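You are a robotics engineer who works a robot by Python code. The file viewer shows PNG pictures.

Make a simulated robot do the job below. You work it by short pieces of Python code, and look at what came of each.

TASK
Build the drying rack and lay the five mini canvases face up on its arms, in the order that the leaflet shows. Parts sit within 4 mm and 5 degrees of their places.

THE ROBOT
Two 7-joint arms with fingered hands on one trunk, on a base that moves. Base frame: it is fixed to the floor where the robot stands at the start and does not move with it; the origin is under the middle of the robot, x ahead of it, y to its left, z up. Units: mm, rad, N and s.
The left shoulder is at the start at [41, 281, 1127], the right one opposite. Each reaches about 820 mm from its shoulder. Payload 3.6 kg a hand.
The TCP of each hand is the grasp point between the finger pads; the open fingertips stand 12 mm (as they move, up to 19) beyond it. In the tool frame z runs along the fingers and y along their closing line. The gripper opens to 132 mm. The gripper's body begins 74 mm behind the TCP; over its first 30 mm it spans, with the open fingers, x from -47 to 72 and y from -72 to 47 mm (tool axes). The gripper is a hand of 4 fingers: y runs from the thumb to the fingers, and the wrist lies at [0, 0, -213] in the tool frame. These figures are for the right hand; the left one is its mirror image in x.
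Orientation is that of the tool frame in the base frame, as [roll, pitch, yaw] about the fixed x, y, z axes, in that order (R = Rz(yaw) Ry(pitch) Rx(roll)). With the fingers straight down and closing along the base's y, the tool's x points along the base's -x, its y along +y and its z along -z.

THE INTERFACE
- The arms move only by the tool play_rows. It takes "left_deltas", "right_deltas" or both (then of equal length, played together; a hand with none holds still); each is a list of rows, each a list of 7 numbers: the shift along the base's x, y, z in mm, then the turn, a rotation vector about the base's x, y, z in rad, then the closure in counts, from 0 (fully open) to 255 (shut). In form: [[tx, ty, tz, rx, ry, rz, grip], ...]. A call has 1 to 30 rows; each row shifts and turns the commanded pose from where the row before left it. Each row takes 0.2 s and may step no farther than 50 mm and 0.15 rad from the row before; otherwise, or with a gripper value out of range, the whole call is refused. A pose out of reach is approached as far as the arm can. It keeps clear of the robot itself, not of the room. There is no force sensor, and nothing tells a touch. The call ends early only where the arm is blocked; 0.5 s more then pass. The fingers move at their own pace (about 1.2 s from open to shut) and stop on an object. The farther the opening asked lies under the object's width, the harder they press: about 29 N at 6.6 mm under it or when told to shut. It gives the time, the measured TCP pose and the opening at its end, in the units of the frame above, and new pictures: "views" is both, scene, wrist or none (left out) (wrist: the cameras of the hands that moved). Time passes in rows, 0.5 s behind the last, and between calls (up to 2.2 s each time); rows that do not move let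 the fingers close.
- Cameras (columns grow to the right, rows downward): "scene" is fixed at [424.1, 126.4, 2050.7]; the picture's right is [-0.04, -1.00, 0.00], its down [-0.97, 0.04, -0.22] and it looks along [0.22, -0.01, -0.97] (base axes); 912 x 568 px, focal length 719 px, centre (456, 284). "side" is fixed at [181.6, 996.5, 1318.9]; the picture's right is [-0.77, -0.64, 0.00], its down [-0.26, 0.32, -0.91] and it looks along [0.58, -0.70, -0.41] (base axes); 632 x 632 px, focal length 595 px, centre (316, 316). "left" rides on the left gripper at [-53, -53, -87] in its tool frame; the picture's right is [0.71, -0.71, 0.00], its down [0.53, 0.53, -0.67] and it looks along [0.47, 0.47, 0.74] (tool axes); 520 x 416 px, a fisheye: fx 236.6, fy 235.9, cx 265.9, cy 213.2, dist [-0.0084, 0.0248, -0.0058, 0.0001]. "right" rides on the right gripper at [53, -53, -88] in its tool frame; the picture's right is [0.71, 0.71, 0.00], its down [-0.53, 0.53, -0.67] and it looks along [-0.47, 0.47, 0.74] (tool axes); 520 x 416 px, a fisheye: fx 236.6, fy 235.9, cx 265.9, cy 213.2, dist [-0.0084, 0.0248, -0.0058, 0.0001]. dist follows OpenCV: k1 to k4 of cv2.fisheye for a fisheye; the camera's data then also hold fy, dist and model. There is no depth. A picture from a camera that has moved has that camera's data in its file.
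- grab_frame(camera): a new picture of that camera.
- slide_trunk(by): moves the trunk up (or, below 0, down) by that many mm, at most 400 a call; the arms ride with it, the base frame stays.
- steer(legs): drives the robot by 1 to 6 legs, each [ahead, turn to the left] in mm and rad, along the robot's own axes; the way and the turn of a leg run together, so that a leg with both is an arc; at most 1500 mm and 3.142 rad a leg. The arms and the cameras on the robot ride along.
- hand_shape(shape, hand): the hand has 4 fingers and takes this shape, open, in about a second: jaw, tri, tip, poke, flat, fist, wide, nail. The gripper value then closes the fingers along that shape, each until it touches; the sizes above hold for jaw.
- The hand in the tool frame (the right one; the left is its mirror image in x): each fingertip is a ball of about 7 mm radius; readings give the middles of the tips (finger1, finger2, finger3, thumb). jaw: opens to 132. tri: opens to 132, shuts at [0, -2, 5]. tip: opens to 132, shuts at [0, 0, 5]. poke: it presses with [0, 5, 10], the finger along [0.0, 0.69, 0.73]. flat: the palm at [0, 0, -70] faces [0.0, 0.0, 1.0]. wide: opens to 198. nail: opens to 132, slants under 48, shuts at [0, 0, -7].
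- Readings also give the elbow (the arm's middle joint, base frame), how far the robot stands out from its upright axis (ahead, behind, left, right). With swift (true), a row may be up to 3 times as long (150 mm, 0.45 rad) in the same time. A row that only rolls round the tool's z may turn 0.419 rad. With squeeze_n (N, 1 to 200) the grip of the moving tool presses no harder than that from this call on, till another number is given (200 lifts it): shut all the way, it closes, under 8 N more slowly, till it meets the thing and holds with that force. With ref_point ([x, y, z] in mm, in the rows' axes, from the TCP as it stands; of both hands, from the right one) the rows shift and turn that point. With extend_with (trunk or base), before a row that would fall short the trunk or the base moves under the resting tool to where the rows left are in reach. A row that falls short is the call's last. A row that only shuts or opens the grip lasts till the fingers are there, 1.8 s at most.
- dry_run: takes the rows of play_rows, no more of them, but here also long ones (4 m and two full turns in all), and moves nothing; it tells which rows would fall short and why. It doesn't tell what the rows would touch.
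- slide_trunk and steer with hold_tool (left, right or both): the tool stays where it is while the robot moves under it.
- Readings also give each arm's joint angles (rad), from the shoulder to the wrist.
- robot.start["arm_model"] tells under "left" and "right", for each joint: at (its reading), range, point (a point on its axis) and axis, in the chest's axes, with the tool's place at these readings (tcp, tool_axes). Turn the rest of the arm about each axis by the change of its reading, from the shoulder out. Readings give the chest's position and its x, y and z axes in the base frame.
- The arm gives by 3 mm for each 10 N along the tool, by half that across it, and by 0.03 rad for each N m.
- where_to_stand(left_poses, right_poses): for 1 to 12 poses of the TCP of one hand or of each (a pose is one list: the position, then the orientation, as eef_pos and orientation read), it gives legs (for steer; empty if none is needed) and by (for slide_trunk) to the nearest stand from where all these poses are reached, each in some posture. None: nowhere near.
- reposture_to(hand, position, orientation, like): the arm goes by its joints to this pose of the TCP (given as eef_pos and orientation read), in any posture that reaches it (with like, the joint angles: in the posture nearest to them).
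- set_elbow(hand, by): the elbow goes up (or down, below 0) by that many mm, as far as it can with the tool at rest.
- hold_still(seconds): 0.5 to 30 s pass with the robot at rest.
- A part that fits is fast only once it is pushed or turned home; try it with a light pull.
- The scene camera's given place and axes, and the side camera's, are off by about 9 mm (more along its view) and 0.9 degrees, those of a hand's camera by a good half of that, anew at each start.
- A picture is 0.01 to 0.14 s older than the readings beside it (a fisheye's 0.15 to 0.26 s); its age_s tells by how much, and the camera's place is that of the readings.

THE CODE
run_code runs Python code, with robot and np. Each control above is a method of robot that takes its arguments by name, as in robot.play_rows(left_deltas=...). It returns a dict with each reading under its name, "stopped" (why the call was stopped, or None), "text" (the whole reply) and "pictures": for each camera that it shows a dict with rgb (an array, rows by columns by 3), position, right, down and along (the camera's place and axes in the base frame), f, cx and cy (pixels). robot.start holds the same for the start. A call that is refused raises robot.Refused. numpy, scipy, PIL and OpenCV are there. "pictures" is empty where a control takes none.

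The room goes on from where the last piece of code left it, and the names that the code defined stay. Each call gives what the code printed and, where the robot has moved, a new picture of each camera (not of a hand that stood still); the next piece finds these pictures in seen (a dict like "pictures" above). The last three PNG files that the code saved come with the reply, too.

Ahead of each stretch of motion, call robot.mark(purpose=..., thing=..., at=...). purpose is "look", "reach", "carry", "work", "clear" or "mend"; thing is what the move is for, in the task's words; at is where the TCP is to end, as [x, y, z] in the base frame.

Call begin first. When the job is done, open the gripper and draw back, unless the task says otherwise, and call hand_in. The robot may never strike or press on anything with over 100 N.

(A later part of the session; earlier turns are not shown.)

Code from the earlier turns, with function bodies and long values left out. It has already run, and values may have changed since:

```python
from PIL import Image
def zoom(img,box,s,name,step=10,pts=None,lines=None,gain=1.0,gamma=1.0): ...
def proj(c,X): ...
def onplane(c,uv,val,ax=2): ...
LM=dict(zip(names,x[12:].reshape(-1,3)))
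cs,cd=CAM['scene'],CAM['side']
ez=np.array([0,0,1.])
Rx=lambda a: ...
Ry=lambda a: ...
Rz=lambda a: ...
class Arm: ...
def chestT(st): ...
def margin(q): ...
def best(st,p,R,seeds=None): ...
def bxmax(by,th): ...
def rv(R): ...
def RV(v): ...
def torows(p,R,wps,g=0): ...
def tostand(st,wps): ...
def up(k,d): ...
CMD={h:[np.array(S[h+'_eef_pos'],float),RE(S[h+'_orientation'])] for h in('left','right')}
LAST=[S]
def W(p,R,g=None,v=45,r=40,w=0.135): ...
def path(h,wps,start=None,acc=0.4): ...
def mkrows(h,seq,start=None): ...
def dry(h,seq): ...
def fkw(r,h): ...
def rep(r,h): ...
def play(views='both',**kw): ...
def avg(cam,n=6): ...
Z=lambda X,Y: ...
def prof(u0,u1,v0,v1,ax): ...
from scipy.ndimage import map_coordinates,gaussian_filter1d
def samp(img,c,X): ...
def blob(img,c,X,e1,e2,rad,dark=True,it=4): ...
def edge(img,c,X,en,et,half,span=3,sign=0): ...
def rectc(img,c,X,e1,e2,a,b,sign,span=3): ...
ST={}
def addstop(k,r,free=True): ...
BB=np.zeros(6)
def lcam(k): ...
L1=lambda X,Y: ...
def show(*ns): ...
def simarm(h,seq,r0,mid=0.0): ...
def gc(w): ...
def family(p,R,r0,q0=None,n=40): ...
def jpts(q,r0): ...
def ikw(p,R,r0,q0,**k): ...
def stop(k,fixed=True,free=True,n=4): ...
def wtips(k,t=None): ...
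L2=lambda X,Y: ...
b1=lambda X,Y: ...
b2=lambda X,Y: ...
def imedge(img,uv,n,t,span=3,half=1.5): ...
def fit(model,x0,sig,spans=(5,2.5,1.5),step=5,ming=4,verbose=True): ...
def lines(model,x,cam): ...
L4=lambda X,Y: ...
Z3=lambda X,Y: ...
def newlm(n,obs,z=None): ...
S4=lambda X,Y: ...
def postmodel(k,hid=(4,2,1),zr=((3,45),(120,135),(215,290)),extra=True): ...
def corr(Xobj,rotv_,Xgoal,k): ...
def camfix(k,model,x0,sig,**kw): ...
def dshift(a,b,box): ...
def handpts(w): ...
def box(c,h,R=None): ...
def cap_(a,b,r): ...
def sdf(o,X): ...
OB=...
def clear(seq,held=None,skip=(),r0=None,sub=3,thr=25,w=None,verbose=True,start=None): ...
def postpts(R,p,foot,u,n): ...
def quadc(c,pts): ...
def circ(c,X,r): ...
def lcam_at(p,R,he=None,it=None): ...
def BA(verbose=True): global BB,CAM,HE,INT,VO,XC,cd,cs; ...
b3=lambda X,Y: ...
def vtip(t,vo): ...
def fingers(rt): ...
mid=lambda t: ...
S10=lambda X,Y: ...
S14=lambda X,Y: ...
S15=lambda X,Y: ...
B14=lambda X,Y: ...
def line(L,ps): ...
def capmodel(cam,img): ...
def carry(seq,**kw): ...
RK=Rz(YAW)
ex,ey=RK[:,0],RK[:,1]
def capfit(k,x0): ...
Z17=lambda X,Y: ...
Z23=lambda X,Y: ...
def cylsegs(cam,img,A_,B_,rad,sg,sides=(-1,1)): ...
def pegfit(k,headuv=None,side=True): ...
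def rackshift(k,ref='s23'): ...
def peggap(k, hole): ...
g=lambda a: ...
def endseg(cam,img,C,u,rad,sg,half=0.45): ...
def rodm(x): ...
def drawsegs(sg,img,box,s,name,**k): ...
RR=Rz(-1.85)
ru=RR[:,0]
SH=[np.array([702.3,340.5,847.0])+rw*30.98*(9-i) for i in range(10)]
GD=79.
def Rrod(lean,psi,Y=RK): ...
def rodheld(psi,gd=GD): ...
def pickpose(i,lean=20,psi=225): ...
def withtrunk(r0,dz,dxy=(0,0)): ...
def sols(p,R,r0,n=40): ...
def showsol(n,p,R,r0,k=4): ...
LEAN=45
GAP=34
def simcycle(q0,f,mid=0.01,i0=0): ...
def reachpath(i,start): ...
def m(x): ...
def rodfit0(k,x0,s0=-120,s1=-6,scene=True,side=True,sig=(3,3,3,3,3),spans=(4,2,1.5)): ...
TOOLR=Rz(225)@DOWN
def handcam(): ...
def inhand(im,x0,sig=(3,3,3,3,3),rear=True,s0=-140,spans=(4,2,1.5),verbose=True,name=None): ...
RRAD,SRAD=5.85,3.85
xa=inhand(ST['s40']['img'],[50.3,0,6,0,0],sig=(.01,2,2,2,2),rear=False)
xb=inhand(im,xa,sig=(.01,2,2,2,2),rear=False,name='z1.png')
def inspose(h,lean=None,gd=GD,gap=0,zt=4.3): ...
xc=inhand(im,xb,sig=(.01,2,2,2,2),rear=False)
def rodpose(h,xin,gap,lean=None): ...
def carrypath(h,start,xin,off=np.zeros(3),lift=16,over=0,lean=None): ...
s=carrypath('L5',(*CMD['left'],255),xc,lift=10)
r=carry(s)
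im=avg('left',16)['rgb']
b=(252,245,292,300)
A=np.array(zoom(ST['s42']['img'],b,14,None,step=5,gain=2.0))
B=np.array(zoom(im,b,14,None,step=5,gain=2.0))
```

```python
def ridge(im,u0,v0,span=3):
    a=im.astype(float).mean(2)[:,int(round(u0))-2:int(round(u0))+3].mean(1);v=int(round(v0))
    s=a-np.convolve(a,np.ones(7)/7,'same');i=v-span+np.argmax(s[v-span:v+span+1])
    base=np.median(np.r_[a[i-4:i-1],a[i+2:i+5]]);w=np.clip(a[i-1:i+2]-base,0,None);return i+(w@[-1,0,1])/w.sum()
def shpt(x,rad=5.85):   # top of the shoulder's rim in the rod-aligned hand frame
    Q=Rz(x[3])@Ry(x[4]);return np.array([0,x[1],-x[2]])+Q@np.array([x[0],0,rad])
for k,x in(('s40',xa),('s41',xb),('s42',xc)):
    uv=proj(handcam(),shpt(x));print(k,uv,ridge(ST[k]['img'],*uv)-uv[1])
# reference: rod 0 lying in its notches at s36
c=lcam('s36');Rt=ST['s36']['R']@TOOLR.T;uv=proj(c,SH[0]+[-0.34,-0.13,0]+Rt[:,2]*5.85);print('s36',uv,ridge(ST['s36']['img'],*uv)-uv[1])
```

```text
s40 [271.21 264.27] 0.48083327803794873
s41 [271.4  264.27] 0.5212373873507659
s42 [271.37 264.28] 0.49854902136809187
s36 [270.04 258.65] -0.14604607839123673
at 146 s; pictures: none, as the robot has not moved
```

```python
def holeuv(k,h):
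    c=lcam(k);X=LM[h]
    return blob(ST[k]['img'],c,X,ey,ez,6.2)
def insfit(k,h,xin,siga=1.0,rear=False,tipedge=False,name='z1.png',hu=None,verbose=True):
    im=ST[k]['img'];sc=ST[k]['sc'];p0=ST[k]['pc']+BB[:3];p0=(2*p0+ST[k]['pr'])/3;R0=RV(0.3*rv(ST[k]['Rr']@ST[k]['Rc'].T))@ST[k]['Rc'];hc=handcam()
    hu=holeuv(k,h) if hu is None else hu
    uv=proj(hc,shpt(xin));vs=ridge(im,*uv)-0.3
    zb=LM[h][2]
    def parts(x):
        p=p0+x[5:8];R=RV(x[8:11])@R0;Rh=R@TOOLR.T;ut=Rz(x[3])@Ry(x[4])@np.array([1.,0,0]);G=np.array([0,x[1],-x[2]])
        H=LM[h]+RK@x[11:14];return p,R,Rh,ut,G,H
    def mm(x):
        p,R,Rh,ut,G,H=parts(x);a=x[0];T=lambda s:G+ut*s;Tw=lambda s:p+Rh@T(s);u=Rh@ut
        sg=cylsegs(hc,im,T(max(a-146,-80)),T(-22),x[14],.15)+cylsegs(hc,im,T(30),T(a-4),x[14],.3)
        if rear: sg+=endseg(hc,im,T(a-149.6),-ut,5,.2)
        if tipedge: sg+=endseg(hc,im,T(a+18),ut,3.2,.3)+cylsegs(hc,im,T(a+5),T(a+14),SRAD,.3)
        sg+=cylsegs(cs,sc,Tw(a-146),Tw(-36),x[15],.2)+cylsegs(cs,sc,Tw(a+2),Tw(a+13),x[15]-2,.25)+endseg(cs,sc,Tw(a-149.6),-u,5,.25)+endseg(cs,sc,Tw(a+18),u,3.2,.4)
        if a>62: sg+=cylsegs(cs,sc,Tw(46),Tw(a-3),x[15],.25)
        for sn in((1,-1) if h[0]=='L' else (-1,)):
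            sg.append((cs,sc,H+sn*x[16]*ey+ez*(-20 if h[1]=='5' else 2),H+sn*x[16]*ey+ez*(45 if h[1]!='1' else 18),.25))
        s=proj(hc,shpt(x))
        pts=[(lcam_at(p,R),H,hu,.15),(hc,shpt(x),np.array([s[0],vs]),.35)]
        return sg,pts
    x=fit(mm,np.r_[xin,np.zeros(9),5.85,5.8,15],[siga,.5,.7,.5,1.0,.5,.5,.5,.002,.002,.002,.4,.4,.25,.1,.3,.15],spans=(2.5,1.5),step=2,ming=2,verbose=verbose)
    p,R,Rh,ut,G,H=parts(x);u=Rh@ut;tip=p+Rh@(G+ut*(x[0]+18));d=(tip-H)@RK
    print('hole uv',hu,'sh v',vs,'in hand',x[:5],'\ntip-hole (rack axes)',d,'in hand axes',(tip-H)@Rh,'rod yaw,pitch deg',np.degrees([u@ey,-u@ez]))
    ST[k]['p'],ST[k]['R']=p,R
    if name:
        A=np.array(drawsegs(mm(x)[0],im,(225,0,320,335),3,None,step=20,gain=1.5,pts=[hu,(hu[0],vs)]));uv=proj(cs,H)
        B=np.array(drawsegs(mm(x)[0],sc,(uv[0]-35,uv[1]-18,uv[0]+35,uv[1]+140),6,None,gain=1.3))
        hh=max(len(A),len(B));Image.fromarray(np.concatenate([np.pad(Z,((0,hh-len(Z)),(0,0),(0,0))) for Z in(A,B)],1)).save(name)
    return dict(x=x,tip=tip,u=u,H=H,d=d,k=k)
F=insfit('s43','L5',xc)
```

```text
seg res 0.0/0.1 -0.1/0.2 -0.3/0.2 0.3/0.0 -0.1/0.4 0.0/0.2 0.1/0.2 -0.4/0.2 -0.0/0.0 -1.2/0.0 0.3/0.1 -0.0/0.2
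pt res [[0.1, 0.1], [0.0, -0.9]]
x [50.27  0.18  4.92 -0.29  1.13  0.02 -0.1   0.11 -0.   -0.    0.   -1.89  0.28 -0.07  5.86  5.59 15.32] 
sd [0.48 0.05 0.48 0.05 0.37 0.44 0.31 0.43 0.   0.   0.   1.1  0.2  0.25 0.04 0.11 0.19]
hole uv [270.8  282.66] sh v 263.19038461538463 in hand [50.27  0.18  4.92 -0.29  1.13] 
tip-hole (rack axes) [-13.83  -1.52  -1.46] in hand axes [-13.83   0.09  -2.12] rod yaw,pitch deg [-0.62  1.01]
at 146 s; pictures: z1.png
```

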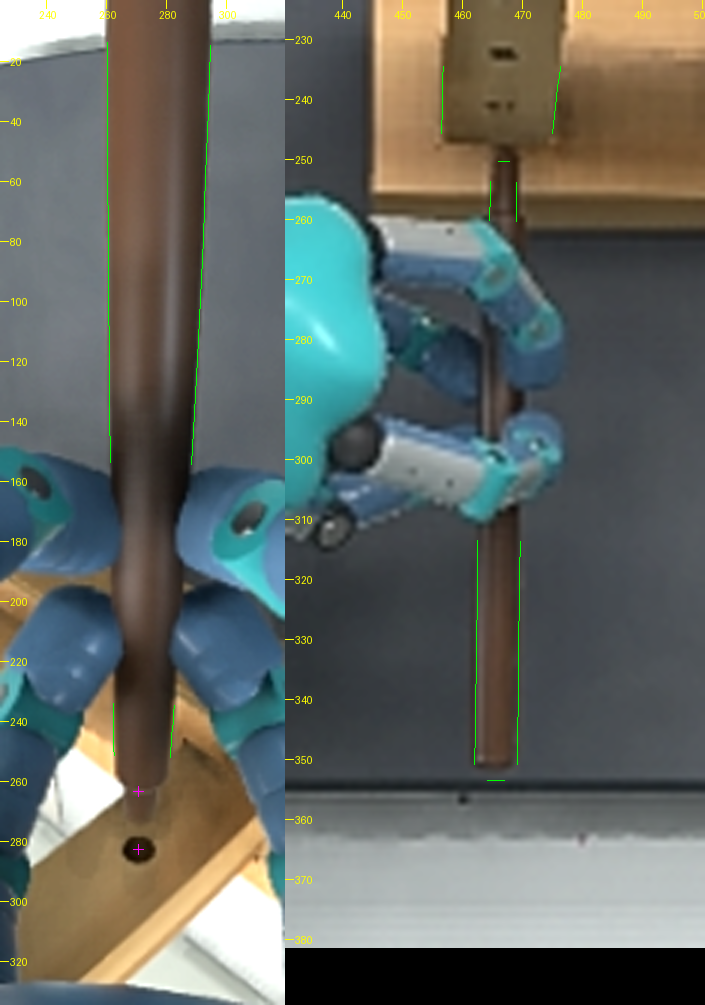

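```python
sc=avg('scene',16)['rgb'];ST['s43']['sc']=sc
A=np.array(zoom(sc,(450,228,484,268),18,None,step=5,gain=1.6));B=np.array(zoom(sc,(450,325,484,365),18,None,step=5,gain=1.6))
Image.fromarray(np.concatenate([A,B],1)).save('z1.png')
for h in('L5','L4','L3','L2','R5','R4'): print(h,LM[h],proj(cs,LM[h]))
a=sc.astype(float);print(a[238:256,466:469].mean(1).round().T);print(a[346:358,465:468].mean(1).round().T)
for uv in((467.2,247.7),(465.7,351.5)): print(onplane(cs,uv,924+3),(onplane(cs,uv,924+3)-ST['s43']['pc'])@RK)
print(ST['s43']['pc'],ST['s43']['pr'])
```

```text
L5 [753.03  92.67 925.31] [466.25 241.33]
L4 [753.1   92.66 975.31] [466.87 232.45]
L3 [ 753.16   92.65 1025.31] [467.55 222.77]
L2 [ 753.22   92.63 1075.33] [468.31 212.17]
R5 [749.68   2.63 925.32] [521.43 241.64]
R4 [749.74   2.66 975.31] [524.42 232.79]
[[84. 83. 84. 62. 72. 75. 74. 70. 68. 68. 47. 48. 48. 47. 51. 51. 50. 53.]
 [71. 70. 71. 49. 59. 63. 61. 58. 56. 56. 34. 34. 33. 32. 36. 36. 37. 40.]
 [48. 48. 50. 29. 39. 42. 41. 38. 37. 39. 19. 21. 21. 20. 24. 25. 26. 30.]]
[[66. 66. 67. 66. 69. 51. 53. 55. 32. 29. 67. 63.]
 [49. 49. 50. 49. 54. 41. 50. 57. 36. 33. 71. 66.]
 [38. 38. 38. 39. 44. 35. 49. 59. 39. 35. 71. 67.]]
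[741.75  91.56 927.  ] [73.53 -5.23 -1.27]
[572.49 100.07 927.  ] [-95.93  -3.17  -1.27]
[668.47  99.58 928.27] [669.8  98.3 928.5]
at 146 s; pictures: z1.png
```

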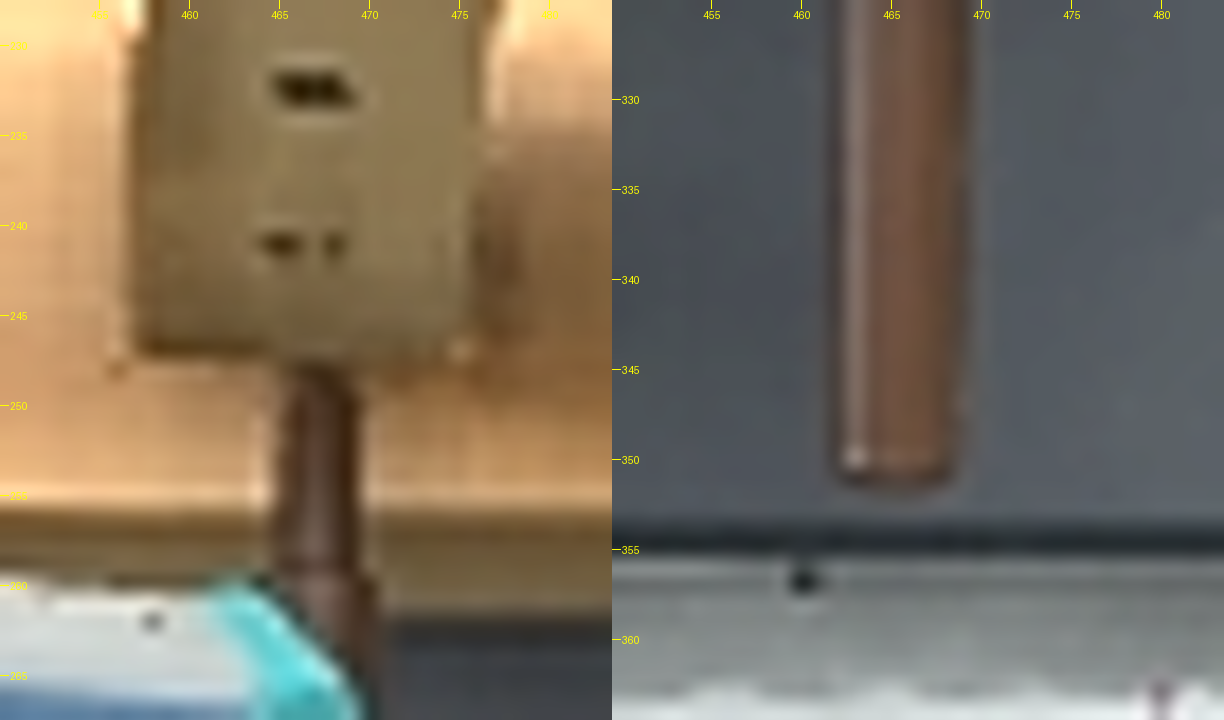

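```python
F=insfit('s43','L5',np.array([54,0,6.2,-0.5,0.8]),siga=1.5)
```

```text
seg res 0.0/0.1 -0.1/0.2 -0.3/0.2 0.3/0.0 -0.1/0.5 0.1/0.1 0.2/0.1 -0.3/0.0 1.2/0.0 1.5/0.0 0.3/0.1 -0.1/0.2
pt res [[0.0, 0.1], [0.0, -0.3]]
x [52.21  0.22  5.88 -0.3   1.07  0.08  0.45  0.47 -0.   -0.    0.   -0.9   0.3  -0.08  5.92  5.6  15.35] 
sd [0.86 0.05 0.5  0.05 0.31 0.48 0.34 0.49 0.   0.   0.   1.   0.19 0.26 0.04 0.11 0.19]
hole uv [270.8  282.66] sh v 263.19038461538463 in hand [52.21  0.22  5.88 -0.3   1.07] 
tip-hole (rack axes) [-12.83  -1.73  -1.73] in hand axes [-12.83   0.11  -2.46] rod yaw,pitch deg [-0.67  0.92]
at 146 s; pictures: z1.png
```

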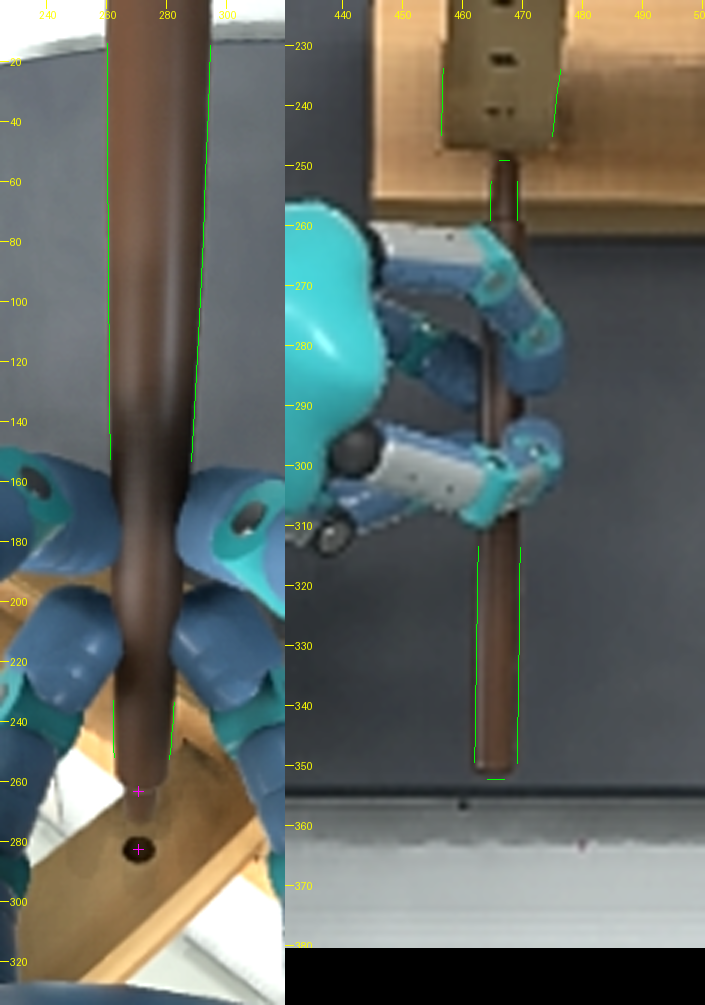

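```python
k='s43';zt=RK@Rx(-LEAN)@np.array([0,0,-1.])
tip=F['H']-11.6*ex+2.95*zt+0.11*np.cross(ex,zt)
print((tip-F['H'])@RK)
p1,R1=corr(tip,np.cross(ex,F['u']),F['H']-3*ex,k)
seq=path('left',[W(p1-4*ex,R1,v=6,r=2),W(p1,R1,v=6)]);seq+=seq[-1:]
r=carry(seq);c,im=stop('s44',n=12)
F=insfit('s44','L5',np.array([54,0.2,6.5,-0.3,1.0]),siga=1.5,name='z2.png')
A=np.array(zoom(im,(252,245,292,300),14,None,step=5,gain=2.0));B=np.array(zoom(ST['s44']['sc'],(450,226,484,268),18,None,step=5,gain=1.6))
Image.fromarray(np.concatenate([A[:756],B[:756]],1)).save('z1.png')
```

```text
[-11.6   -2.01  -2.16]
log 45 rows 4
left t 147.1 stop None cmd [676.97 100.43 929.28] read-cmd [ 0.23  0.07 -0.68] rot mrad [ 1.58 -0.52  4.95] w 17.6
  cam in cmd tool [-53.47 -52.55 -86.48] fk-cmd [-0.    0.15  2.51]
  q [ 0.21  0.28 -0.22  1.56  0.76 -1.04  0.13] elbow [522.0, 495.5, 1070.4] chest [189.9, 315.1, 1361.0]
seg res 0.1/0.1 -0.1/0.1 -0.3/0.2 0.3/0.1 -0.1/0.3 0.1/0.2 0.4/0.0 -0.2/0.0 -0.0/0.1 -0.4/0.0 0.2/0.1 -0.1/0.2
pt res [[0.0, 0.0], [0.0, -0.2]]
x [52.69  0.22  6.   -0.32  1.25 -0.22 -0.01  0.03 -0.   -0.    0.   -0.16  0.27 -0.04  5.92  5.47 15.42] 
sd [0.51 0.05 0.39 0.04 0.26 0.46 0.27 0.33 0.   0.   0.   0.4  0.16 0.23 0.04 0.11 0.17]
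hole uv [270.16 274.78] sh v 263.158904109589 in hand [52.69  0.22  6.   -0.32  1.25] 
tip-hole (rack axes) [-5.17  0.12 -0.7 ] in hand axes [-5.17  0.62 -0.31] rod yaw,pitch deg [-0.03  0.2 ]
at 147 s; pictures: scene, left, side, z2.png, z1.png
```

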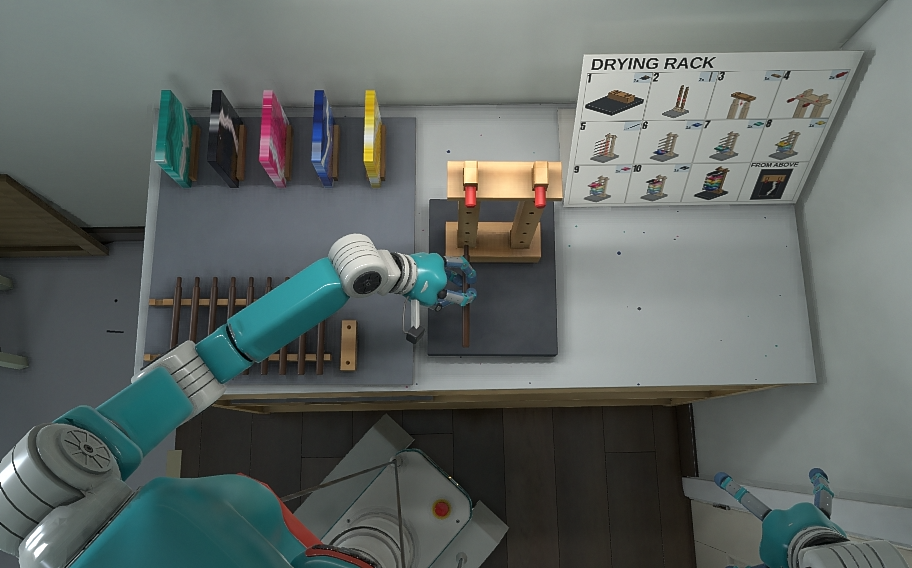

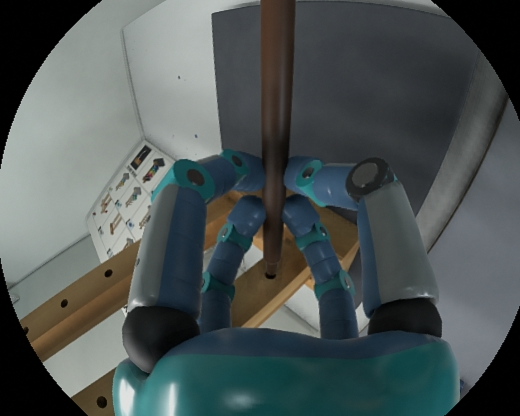

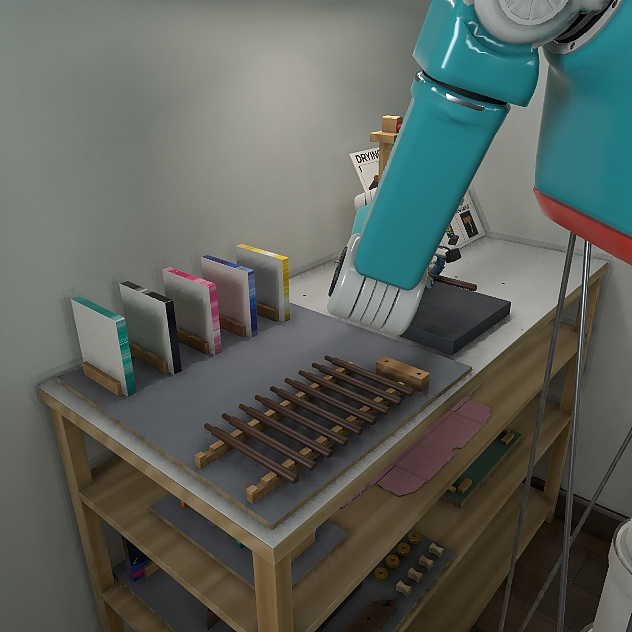

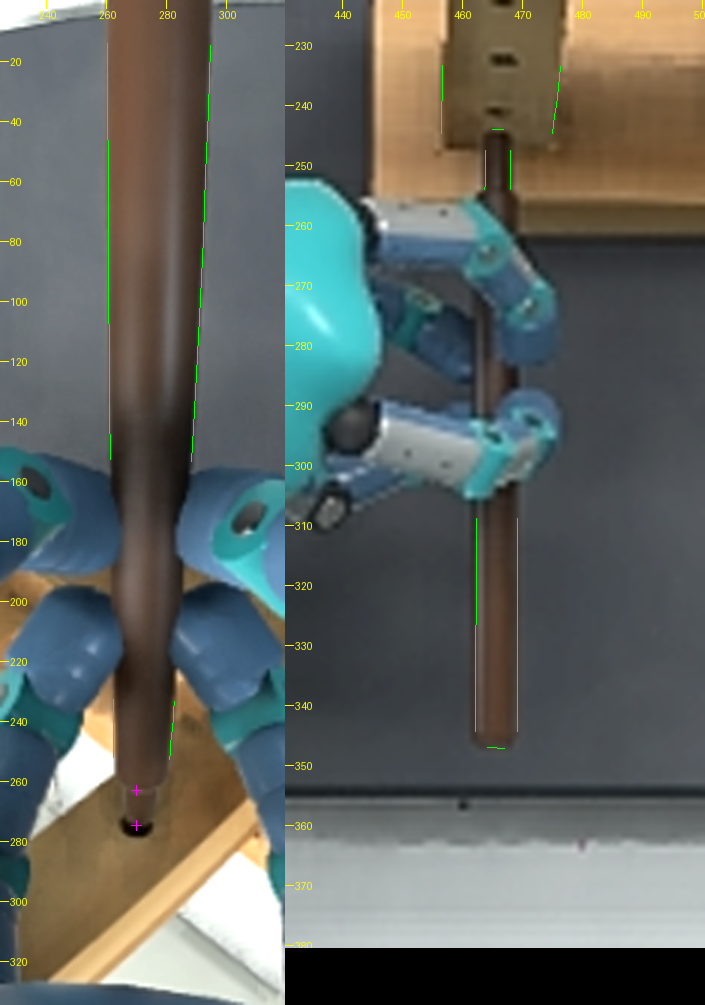

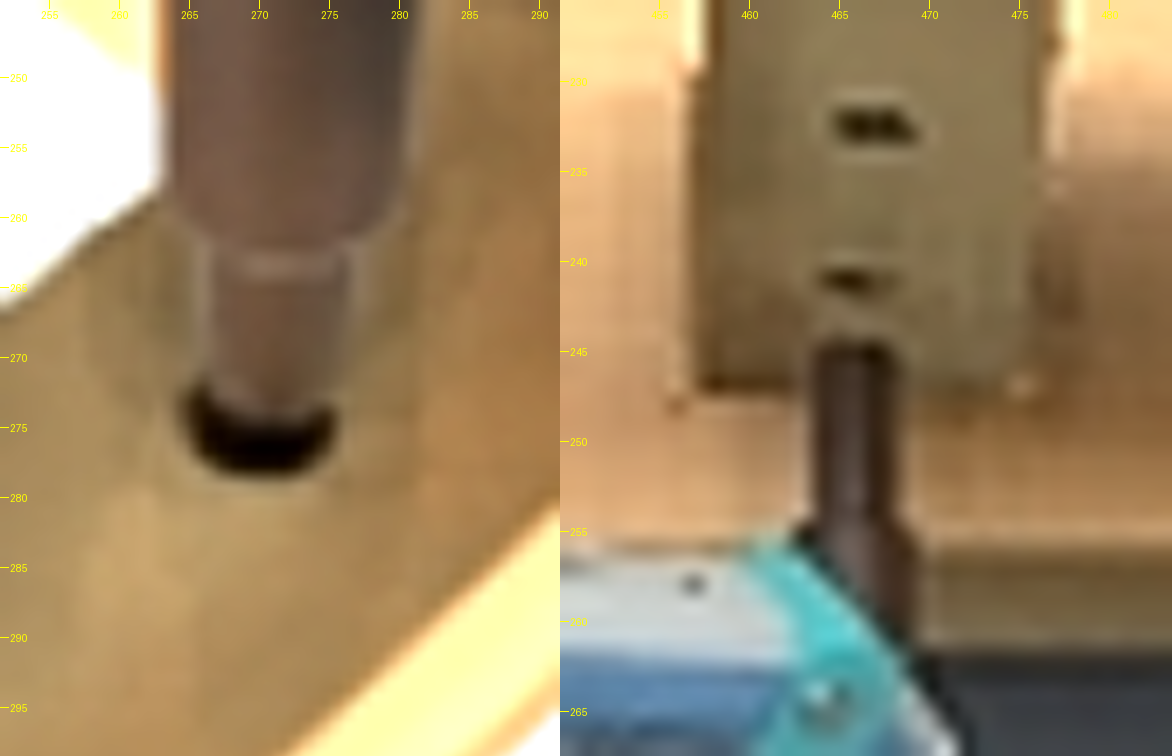

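```python
k='s44';lat=RK@Rx(-LEAN)@np.array([0,1.,0])
p0,R0=CMD['left'][0].copy(),CMD['left'][1].copy();pa=p0-0.7*lat
robot.mark(purpose='work',thing='arm (dark rod)',at=list(map(float,pa+23.3*ex)))
seq=[(pa+d*ex,R0,255) for d in (2,5,8,11.5,15,15)]
r=carry(seq);c,im=stop('s45',free=False,n=8)
print((ST['s45']['pr']-ST['s45']['pc']-BB[:3])@RK,ST['s45']['tips'])
A=np.array(zoom(im,(252,245,292,300),14,None,step=5,gain=2.0));B=np.array(zoom(ST['s45']['sc'],(450,226,484,268),18,None,step=5,gain=1.6))
Image.fromarray(np.concatenate([A[:756],B[:756]],1)).save('z1.png')
print('rear end shift',dshift(ST['s44']['sc'][8:],ST['s45']['sc'][:-8],(458,328,474,343))-[0,8]);rackshift('s45','s44')
```

```text
log 46 rows 6
left t 148.8 stop None cmd [691.94  99.36 929.77] read-cmd [ 0.56 -1.36 -0.27] rot mrad [3.75 0.93 2.47] w 17.8
  cam in cmd tool [-52.83 -52.18 -87.39] fk-cmd [0.21 0.11 1.87]
  q [ 0.24  0.3  -0.2   1.51  0.8  -1.03  0.1 ] elbow [532.8, 488.7, 1075.2] chest [189.6, 315.2, 1361.0]
[ 0.13 -0.82 -0.48] [[-13.7   0.2   3.9]
 [ -0.6  13.9   4.4]
 [ 13.9   0.5   5.2]
 [  0.3 -13.8   3.8]]
Traceback (most recent call last):
  File "code111", line 9, in <module>
    print('rear end shift',dshift(ST['s44']['sc'][8:],ST['s45']['sc'][:-8],(458,328,474,343))-[0,8]);rackshift('s45','s44')
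                           ~~~~~~~~~~~~~~~~~~~~~~~~~~~~~~~~~~~~~~~~~~~~~~~~~~~~~~~~~~~~~~~~~~^~~~~~
TypeError: unsupported operand type(s) for -: 'NoneType' and 'list'
at 149 s; pictures: scene, left, side, z1.png
```

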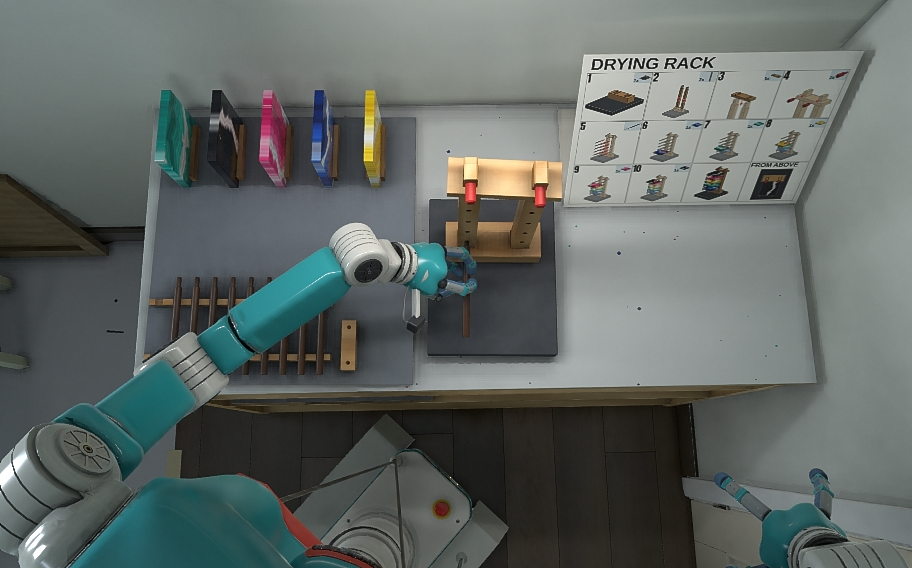

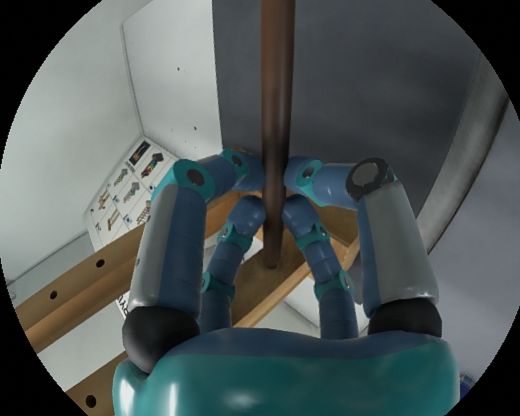

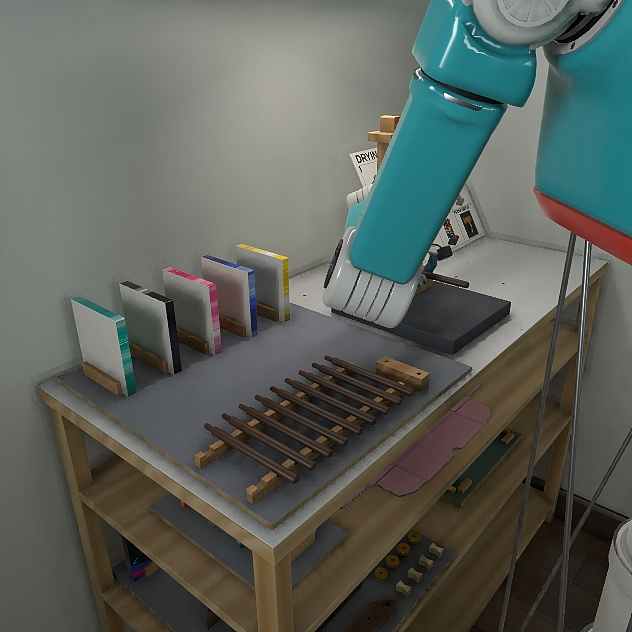

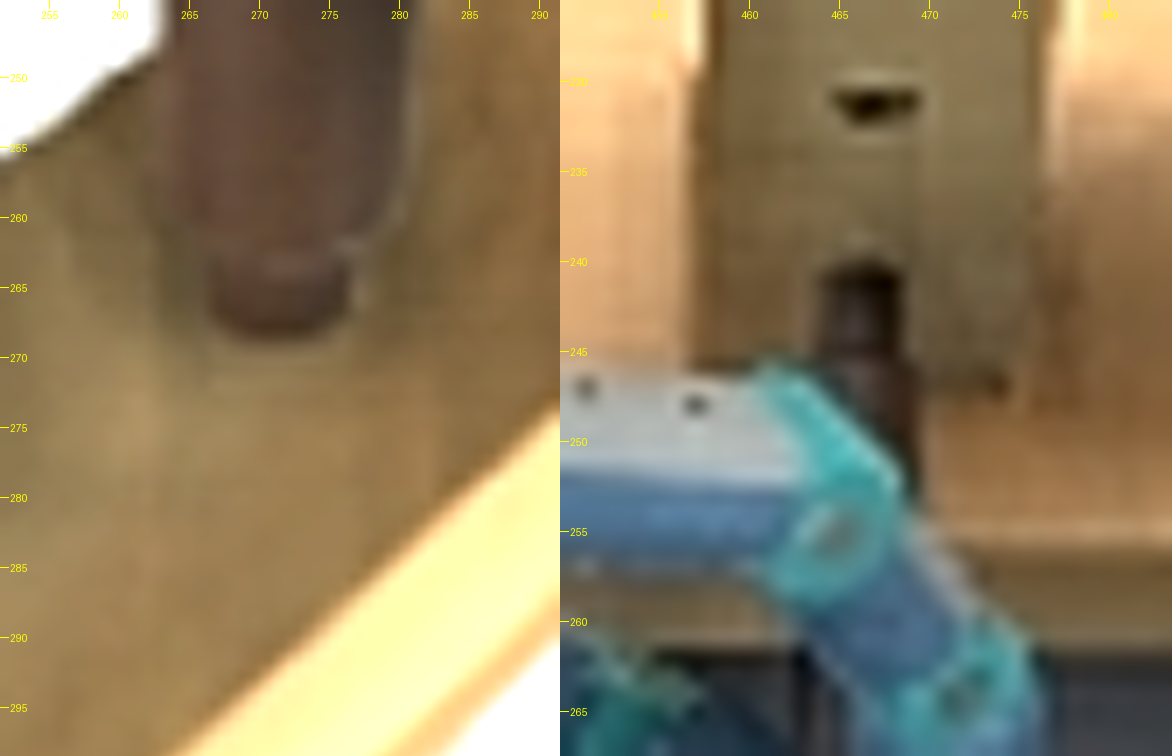

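```python
p0=CMD['left'][0].copy()
seq=[(p0+d*ex,R0,255) for d in (3,6,9,11.5,13,13)]
r=carry(seq);c,im=stop('s46',free=False,n=8)
print((ST['s46']['pr']-ST['s46']['pc']-BB[:3])@RK,ST['s46']['tips'])
A=np.array(zoom(im,(252,235,292,290),14,None,step=5,gain=2.0));B=np.array(zoom(ST['s46']['sc'],(450,226,484,268),18,None,step=5,gain=1.6))
Image.fromarray(np.concatenate([A[:756],B[:756]],1)).save('z1.png')
rackshift('s45','s44');rackshift('s46','s44')
for k in('s44','s45','s46'):
    a=ST[k]['sc'].astype(float)[:,464:468].mean(1);g=a[320:352,0]-a[320:352,2];print(k,g.round())
```

```text
log 47 rows 6
left t 150.5 stop None cmd [704.93  98.87 929.77] read-cmd [-3.93 -1.07  0.23] rot mrad [3.35 3.08 0.97] w 17.9
  cam in cmd tool [-56.16 -53.61 -87.49] fk-cmd [-3.38  0.42  1.21]
  q [ 0.27  0.31 -0.19  1.47  0.83 -1.03  0.08] elbow [541.4, 484.6, 1079.5] chest [188.6, 315.8, 1359.9]
[-4.36 -0.7   0.02] [[-13.7   0.2   3.9]
 [ -0.6  13.9   4.4]
 [ 13.6  -0.2   5. ]
 [  0.3 -13.8   3.8]]
shift px: left top [ 0.05 -3.5 ] right top [ 0.09 -0.21] slab [ 0.01 -0.09] [-0.03 -0.01]
shift px: left top [ 0.01 -3.82] right top [ 0.04 -0.56] slab [-0.01 -0.08] [-0.02 -0.06]
s44 [22. 24. 24. 25. 25. 26. 26. 26. 26. 26. 26. 26. 27. 27. 27. 27. 28. 28. 28. 28. 28. 28. 28. 28. 28. 25. 19.  8. -2. -7. -8. -9.]
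s45 [26. 27. 27. 26. 26. 27. 27. 28. 28. 28. 28. 27. 27. 28. 28. 26. 20.  9. -2. -7. -8. -8. -8. -8. -8. -8. -8. -8. -8. -8. -9. -8.]
s46 [27. 27. 27. 27. 28. 28. 28. 28. 28. 27. 23. 14.  2. -6. -8. -8. -8. -8. -8. -8. -8. -8. -8. -7. -8. -8. -9. -8. -8. -9. -9. -9.]
at 151 s; pictures: scene, left, side, z1.png
```

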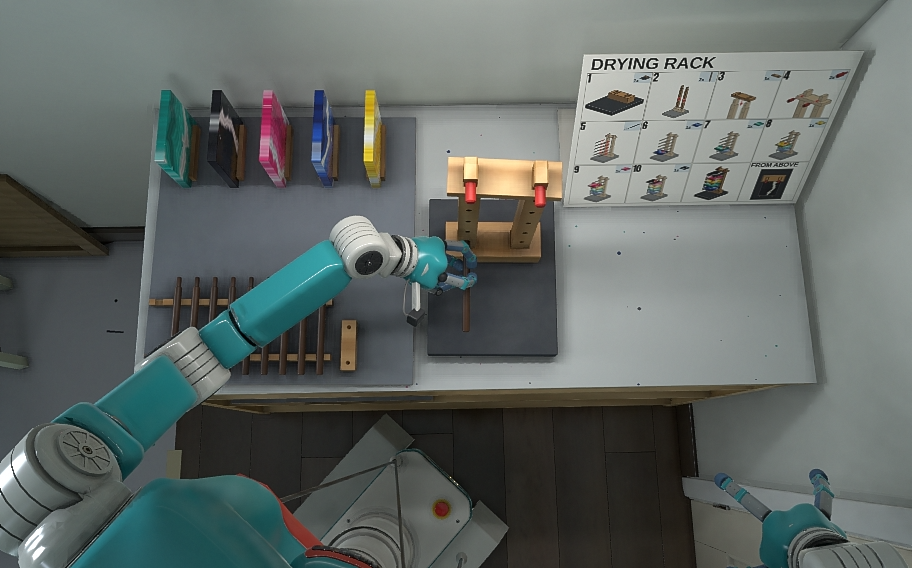

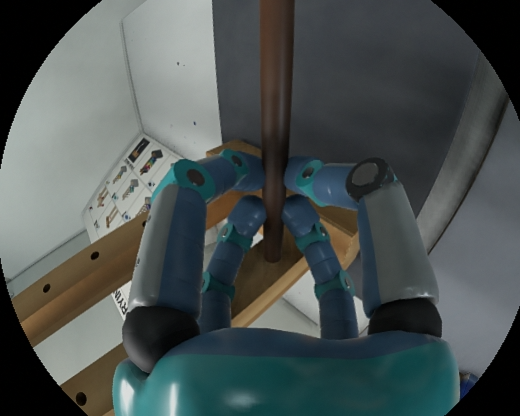

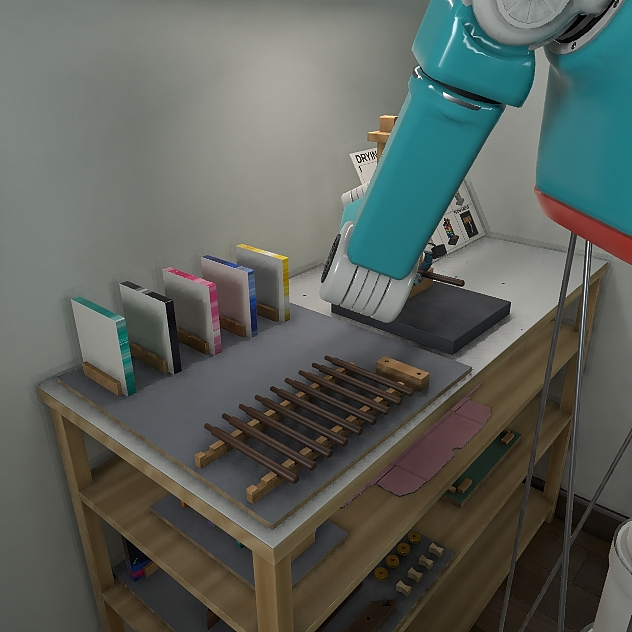

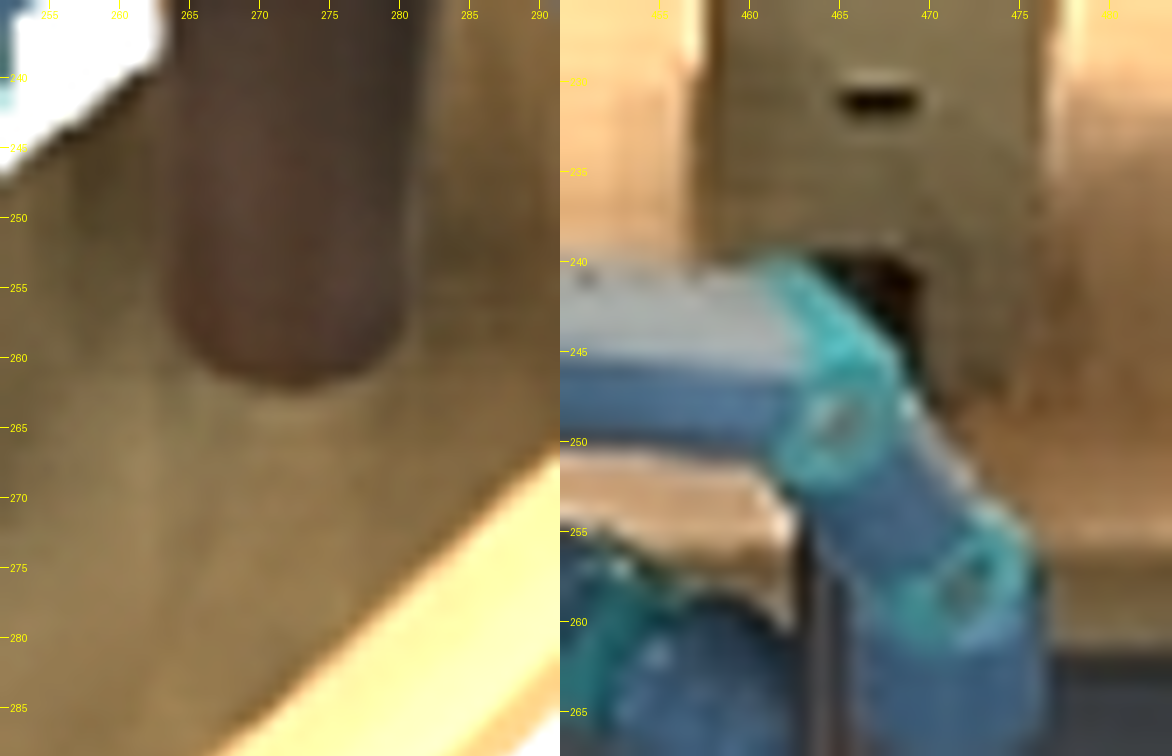

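```python
def rearv(k,h,v0=None):
    sc=ST[k]['sc'].astype(float);X=LM[h]-149.6*ex+[0,0,-4.8];uv=proj(cs,X);dv=proj(cs,X-ex)-uv
    t=np.arange(-14,14.01,0.2);P=uv+t[:,None]*dv;g=0
    for du in(-1,0,1): g=g+map_coordinates(sc[...,0]-sc[...,2],[P[:,1],P[:,0]+du],order=1)/3
    d=-np.gradient(gaussian_filter1d(g,3));i=np.argmax(d);w=np.clip(d-0.4*d[i],0,None)*(np.abs(t-t[i])<3.5)
    return round(float((t*w).sum()/w.sum()),2)
p0=CMD['left'][0].copy()
seq=[(p0-d*ex,R0,255) for d in (3,6,7.5,7.5)]
r=carry(seq);c,im=stop('s47',free=False,n=8)
print((ST['s47']['pr']-ST['s47']['pc']-BB[:3])@RK);rackshift('s47','s44')
print('rear end short of home, mm:',[rearv(k,'L5') for k in('s45','s46','s47')])
A=np.array(zoom(im,(252,235,292,290),14,None,step=5,gain=2.0));B=np.array(zoom(ST['s47']['sc'],(450,226,484,268),18,None,step=5,gain=1.6))
Image.fromarray(np.concatenate([A[:756],B[:756]],1)).save('z1.png')
```

```text
log 48 rows 4
left t 151.8 stop None cmd [697.43  99.15 929.77] read-cmd [ 3.87 -0.85  0.03] rot mrad [ 5.99 -2.37  5.48] w 17.9
  cam in cmd tool [-51.04 -50.58 -87.78] fk-cmd [3.59 0.35 2.95]
  q [ 0.26  0.3  -0.2   1.49  0.81 -1.03  0.09] elbow [535.7, 488.7, 1079.4] chest [191.5, 315.8, 1361.3]
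[ 3.42 -0.19 -0.18]
shift px: left top [-0.09  1.36] right top [0.08 0.15] slab [ 0.02 -0.08] [-0.02  0.12]
rear end short of home, mm: [7.04, -2.03, -0.76]
at 152 s; pictures: scene, side, z1.png
```

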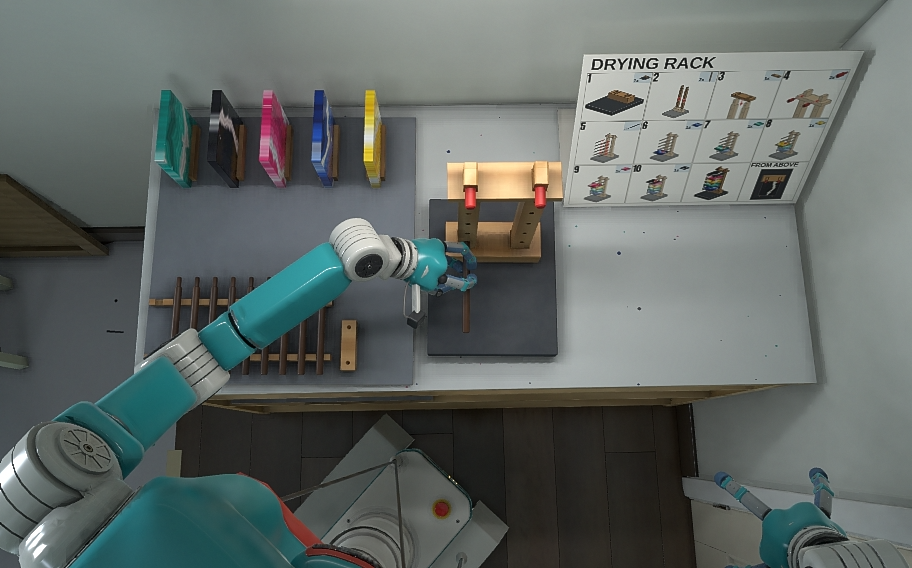

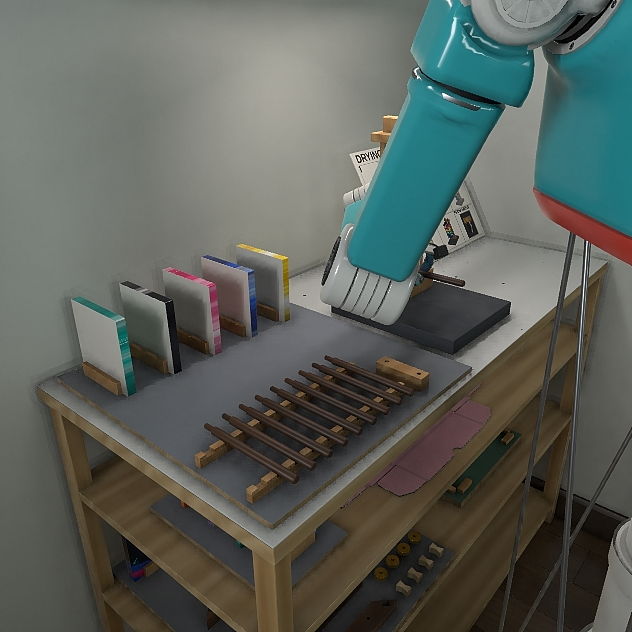

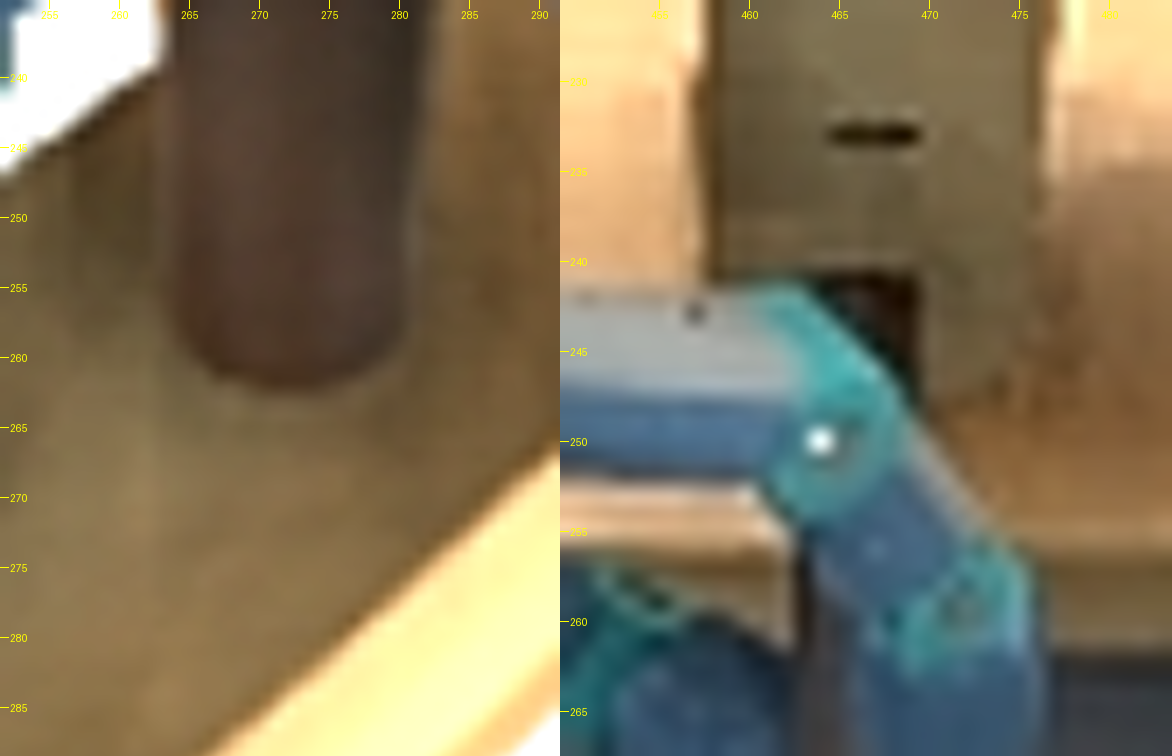

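```python
def seated(h): OB['arm'+h]=cap_(LM[h]-6*ex,LM[h]-144*ex,6)
def pickpose(i,lean=20,zt=5.0):
    R=Rrod(lean,225,RR);return SH[i]-GD*ru-zt*R[:,2]-BB[:3],R
def reachpath(i,start,over=0):
    p,R,g=start;pg,Rg=pickpose(i)
    up=p-42*R[:,2]-6*ex
    if over: up=up+[0,-8,10]
    Rm=RV(0.25*rv(Rg@R.T))@R
    return path('left',[W(up,R,gc(30),v=28,r=16),W([up[0]-8,max(up[1]+50,170),up[2]+(4 if over else 0)],Rm,r=70),W(pg-62*Rg[:,2]+[0,-22,0],Rg,r=35),W(pg-24*Rg[:,2],Rg,v=35,r=8),W(pg,Rg,v=16)],start=start)
seated('L5');OB.pop('rod0')
p0,R0=CMD['left'][0].copy(),CMD['left'][1].copy();pn=p0+3*ex
rel=[(pn,R0,255),(pn,R0,gc(28))]
s=reachpath(1,rel[-1]);s+=s[-1:]
f=clear(s,start=rel[-1],skip=('rod1',))
```

```text
rows 17 {('hand', 'postL'): (11.4, 0), ('hand', 'armL5'): (2.5, 0), ('hand', 'railN'): (0.1, 16), ('hand', 'rod2'): (4.2, 15), ('hand', 'railF'): (14.8, 16), ('hand', 'table'): (7.1, 16)} 
 margins [0.3  0.73 2.34 0.46 1.59 0.79 2.56] ikerr 0.0 qend [-0.75  0.8   0.13  1.76  1.24 -0.93 -0.45] elbow [ 416.  780. 1204.]
at 152 s; pictures: none, as the robot has not moved
```

```python
GD=75.5;WO=28.5
def reachpath(i,start,over=0):
    p,R,g=start;pg,Rg=pickpose(i)
    up=p-42*R[:,2]-6*ex
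    Rm=RV(0.25*rv(Rg@R.T))@R
    return path('left',[W(up,R,gc(WO),v=28,r=16),W([up[0]-8,max(up[1]+50,170),up[2]+over],Rm,r=70),W(pg-62*Rg[:,2]+[0,-22,0],Rg,r=35),W(pg-24*Rg[:,2],Rg,v=35,r=8),W(pg,Rg,v=16)],start=start)
rel=[(pn,R0,255),(pn,R0,gc(WO))]
s=reachpath(1,rel[-1]);s+=s[-1:]
f=clear(s,start=rel[-1],skip=('rod1',))
robot.mark(purpose='clear',thing='arm (dark rod)',at=list(map(float,s[2][0])))
r=play(left=rel,views='none')
robot.mark(purpose='reach',thing='arm (dark rod)',at=list(map(float,s[-1][0])))
r=play(left=s);c,im=stop('s48',n=6)
print('L5 rear',rearv('s48','L5'));rackshift('s48','s44')
xin=inhand(im,[GD,0,5.5,0,0],sig=(2,2,2,1,.3),name='z1.png')
```

```text
rows 17 {('hand', 'postL'): (11.3, 0), ('hand', 'armL5'): (2.6, 0), ('hand', 'railN'): (3.8, 16), ('hand', 'rod2'): (4.6, 16), ('hand', 'railF'): (12.1, 15), ('hand', 'table'): (7.3, 16)} 
 margins [0.31 0.73 2.34 0.46 1.58 0.79 2.55] ikerr 0.0 qend [-0.75  0.8   0.13  1.76  1.24 -0.93 -0.45] elbow [ 418.  780. 1203.]
log 49 rows 2
left t 153.3 stop None cmd [700.43  99.04 929.77] read-cmd [ 1.87 -0.54  0.03] rot mrad [4.31 0.11 3.47] w 28.1
  q [ 0.26  0.31 -0.2   1.49  0.82 -1.03  0.09] elbow [537.1, 487.4, 1079.1] chest [188.1, 314.5, 1361.0]
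log 50 rows 17
left t 157.1 stop None cmd [634.44 592.89 851.49] read-cmd [-1.64 -0.79 -0.69] rot mrad [ 0.27 -2.79  2.38] w 29.1
  cam in cmd tool [-53.39 -51.96 -86.16] fk-cmd [-1.73 -0.37  1.98]
  q [-0.73  0.69  0.23  1.76  1.18 -1.05 -0.5 ] elbow [397.8, 769.9, 1181.8] chest [187.8, 314.9, 1361.5]
L5 rear -0.83
shift px: left top [-0.06 -0.02] right top [0.05 0.09] slab [-0.2  0.1] [-0.02  0.09]
seg res 0.0/0.4 0.0/0.4 0.1/0.5 -0.1/0.3 -0.1/0.3 0.2/0.4 -0.0/0.0 0.0/0.0
pt res []
x [75.27  0.28  5.07 -0.13  0.15] 
sd [0.04 0.03 0.22 0.03 0.14]
at 157 s; pictures: scene, left, side, z1.png
```

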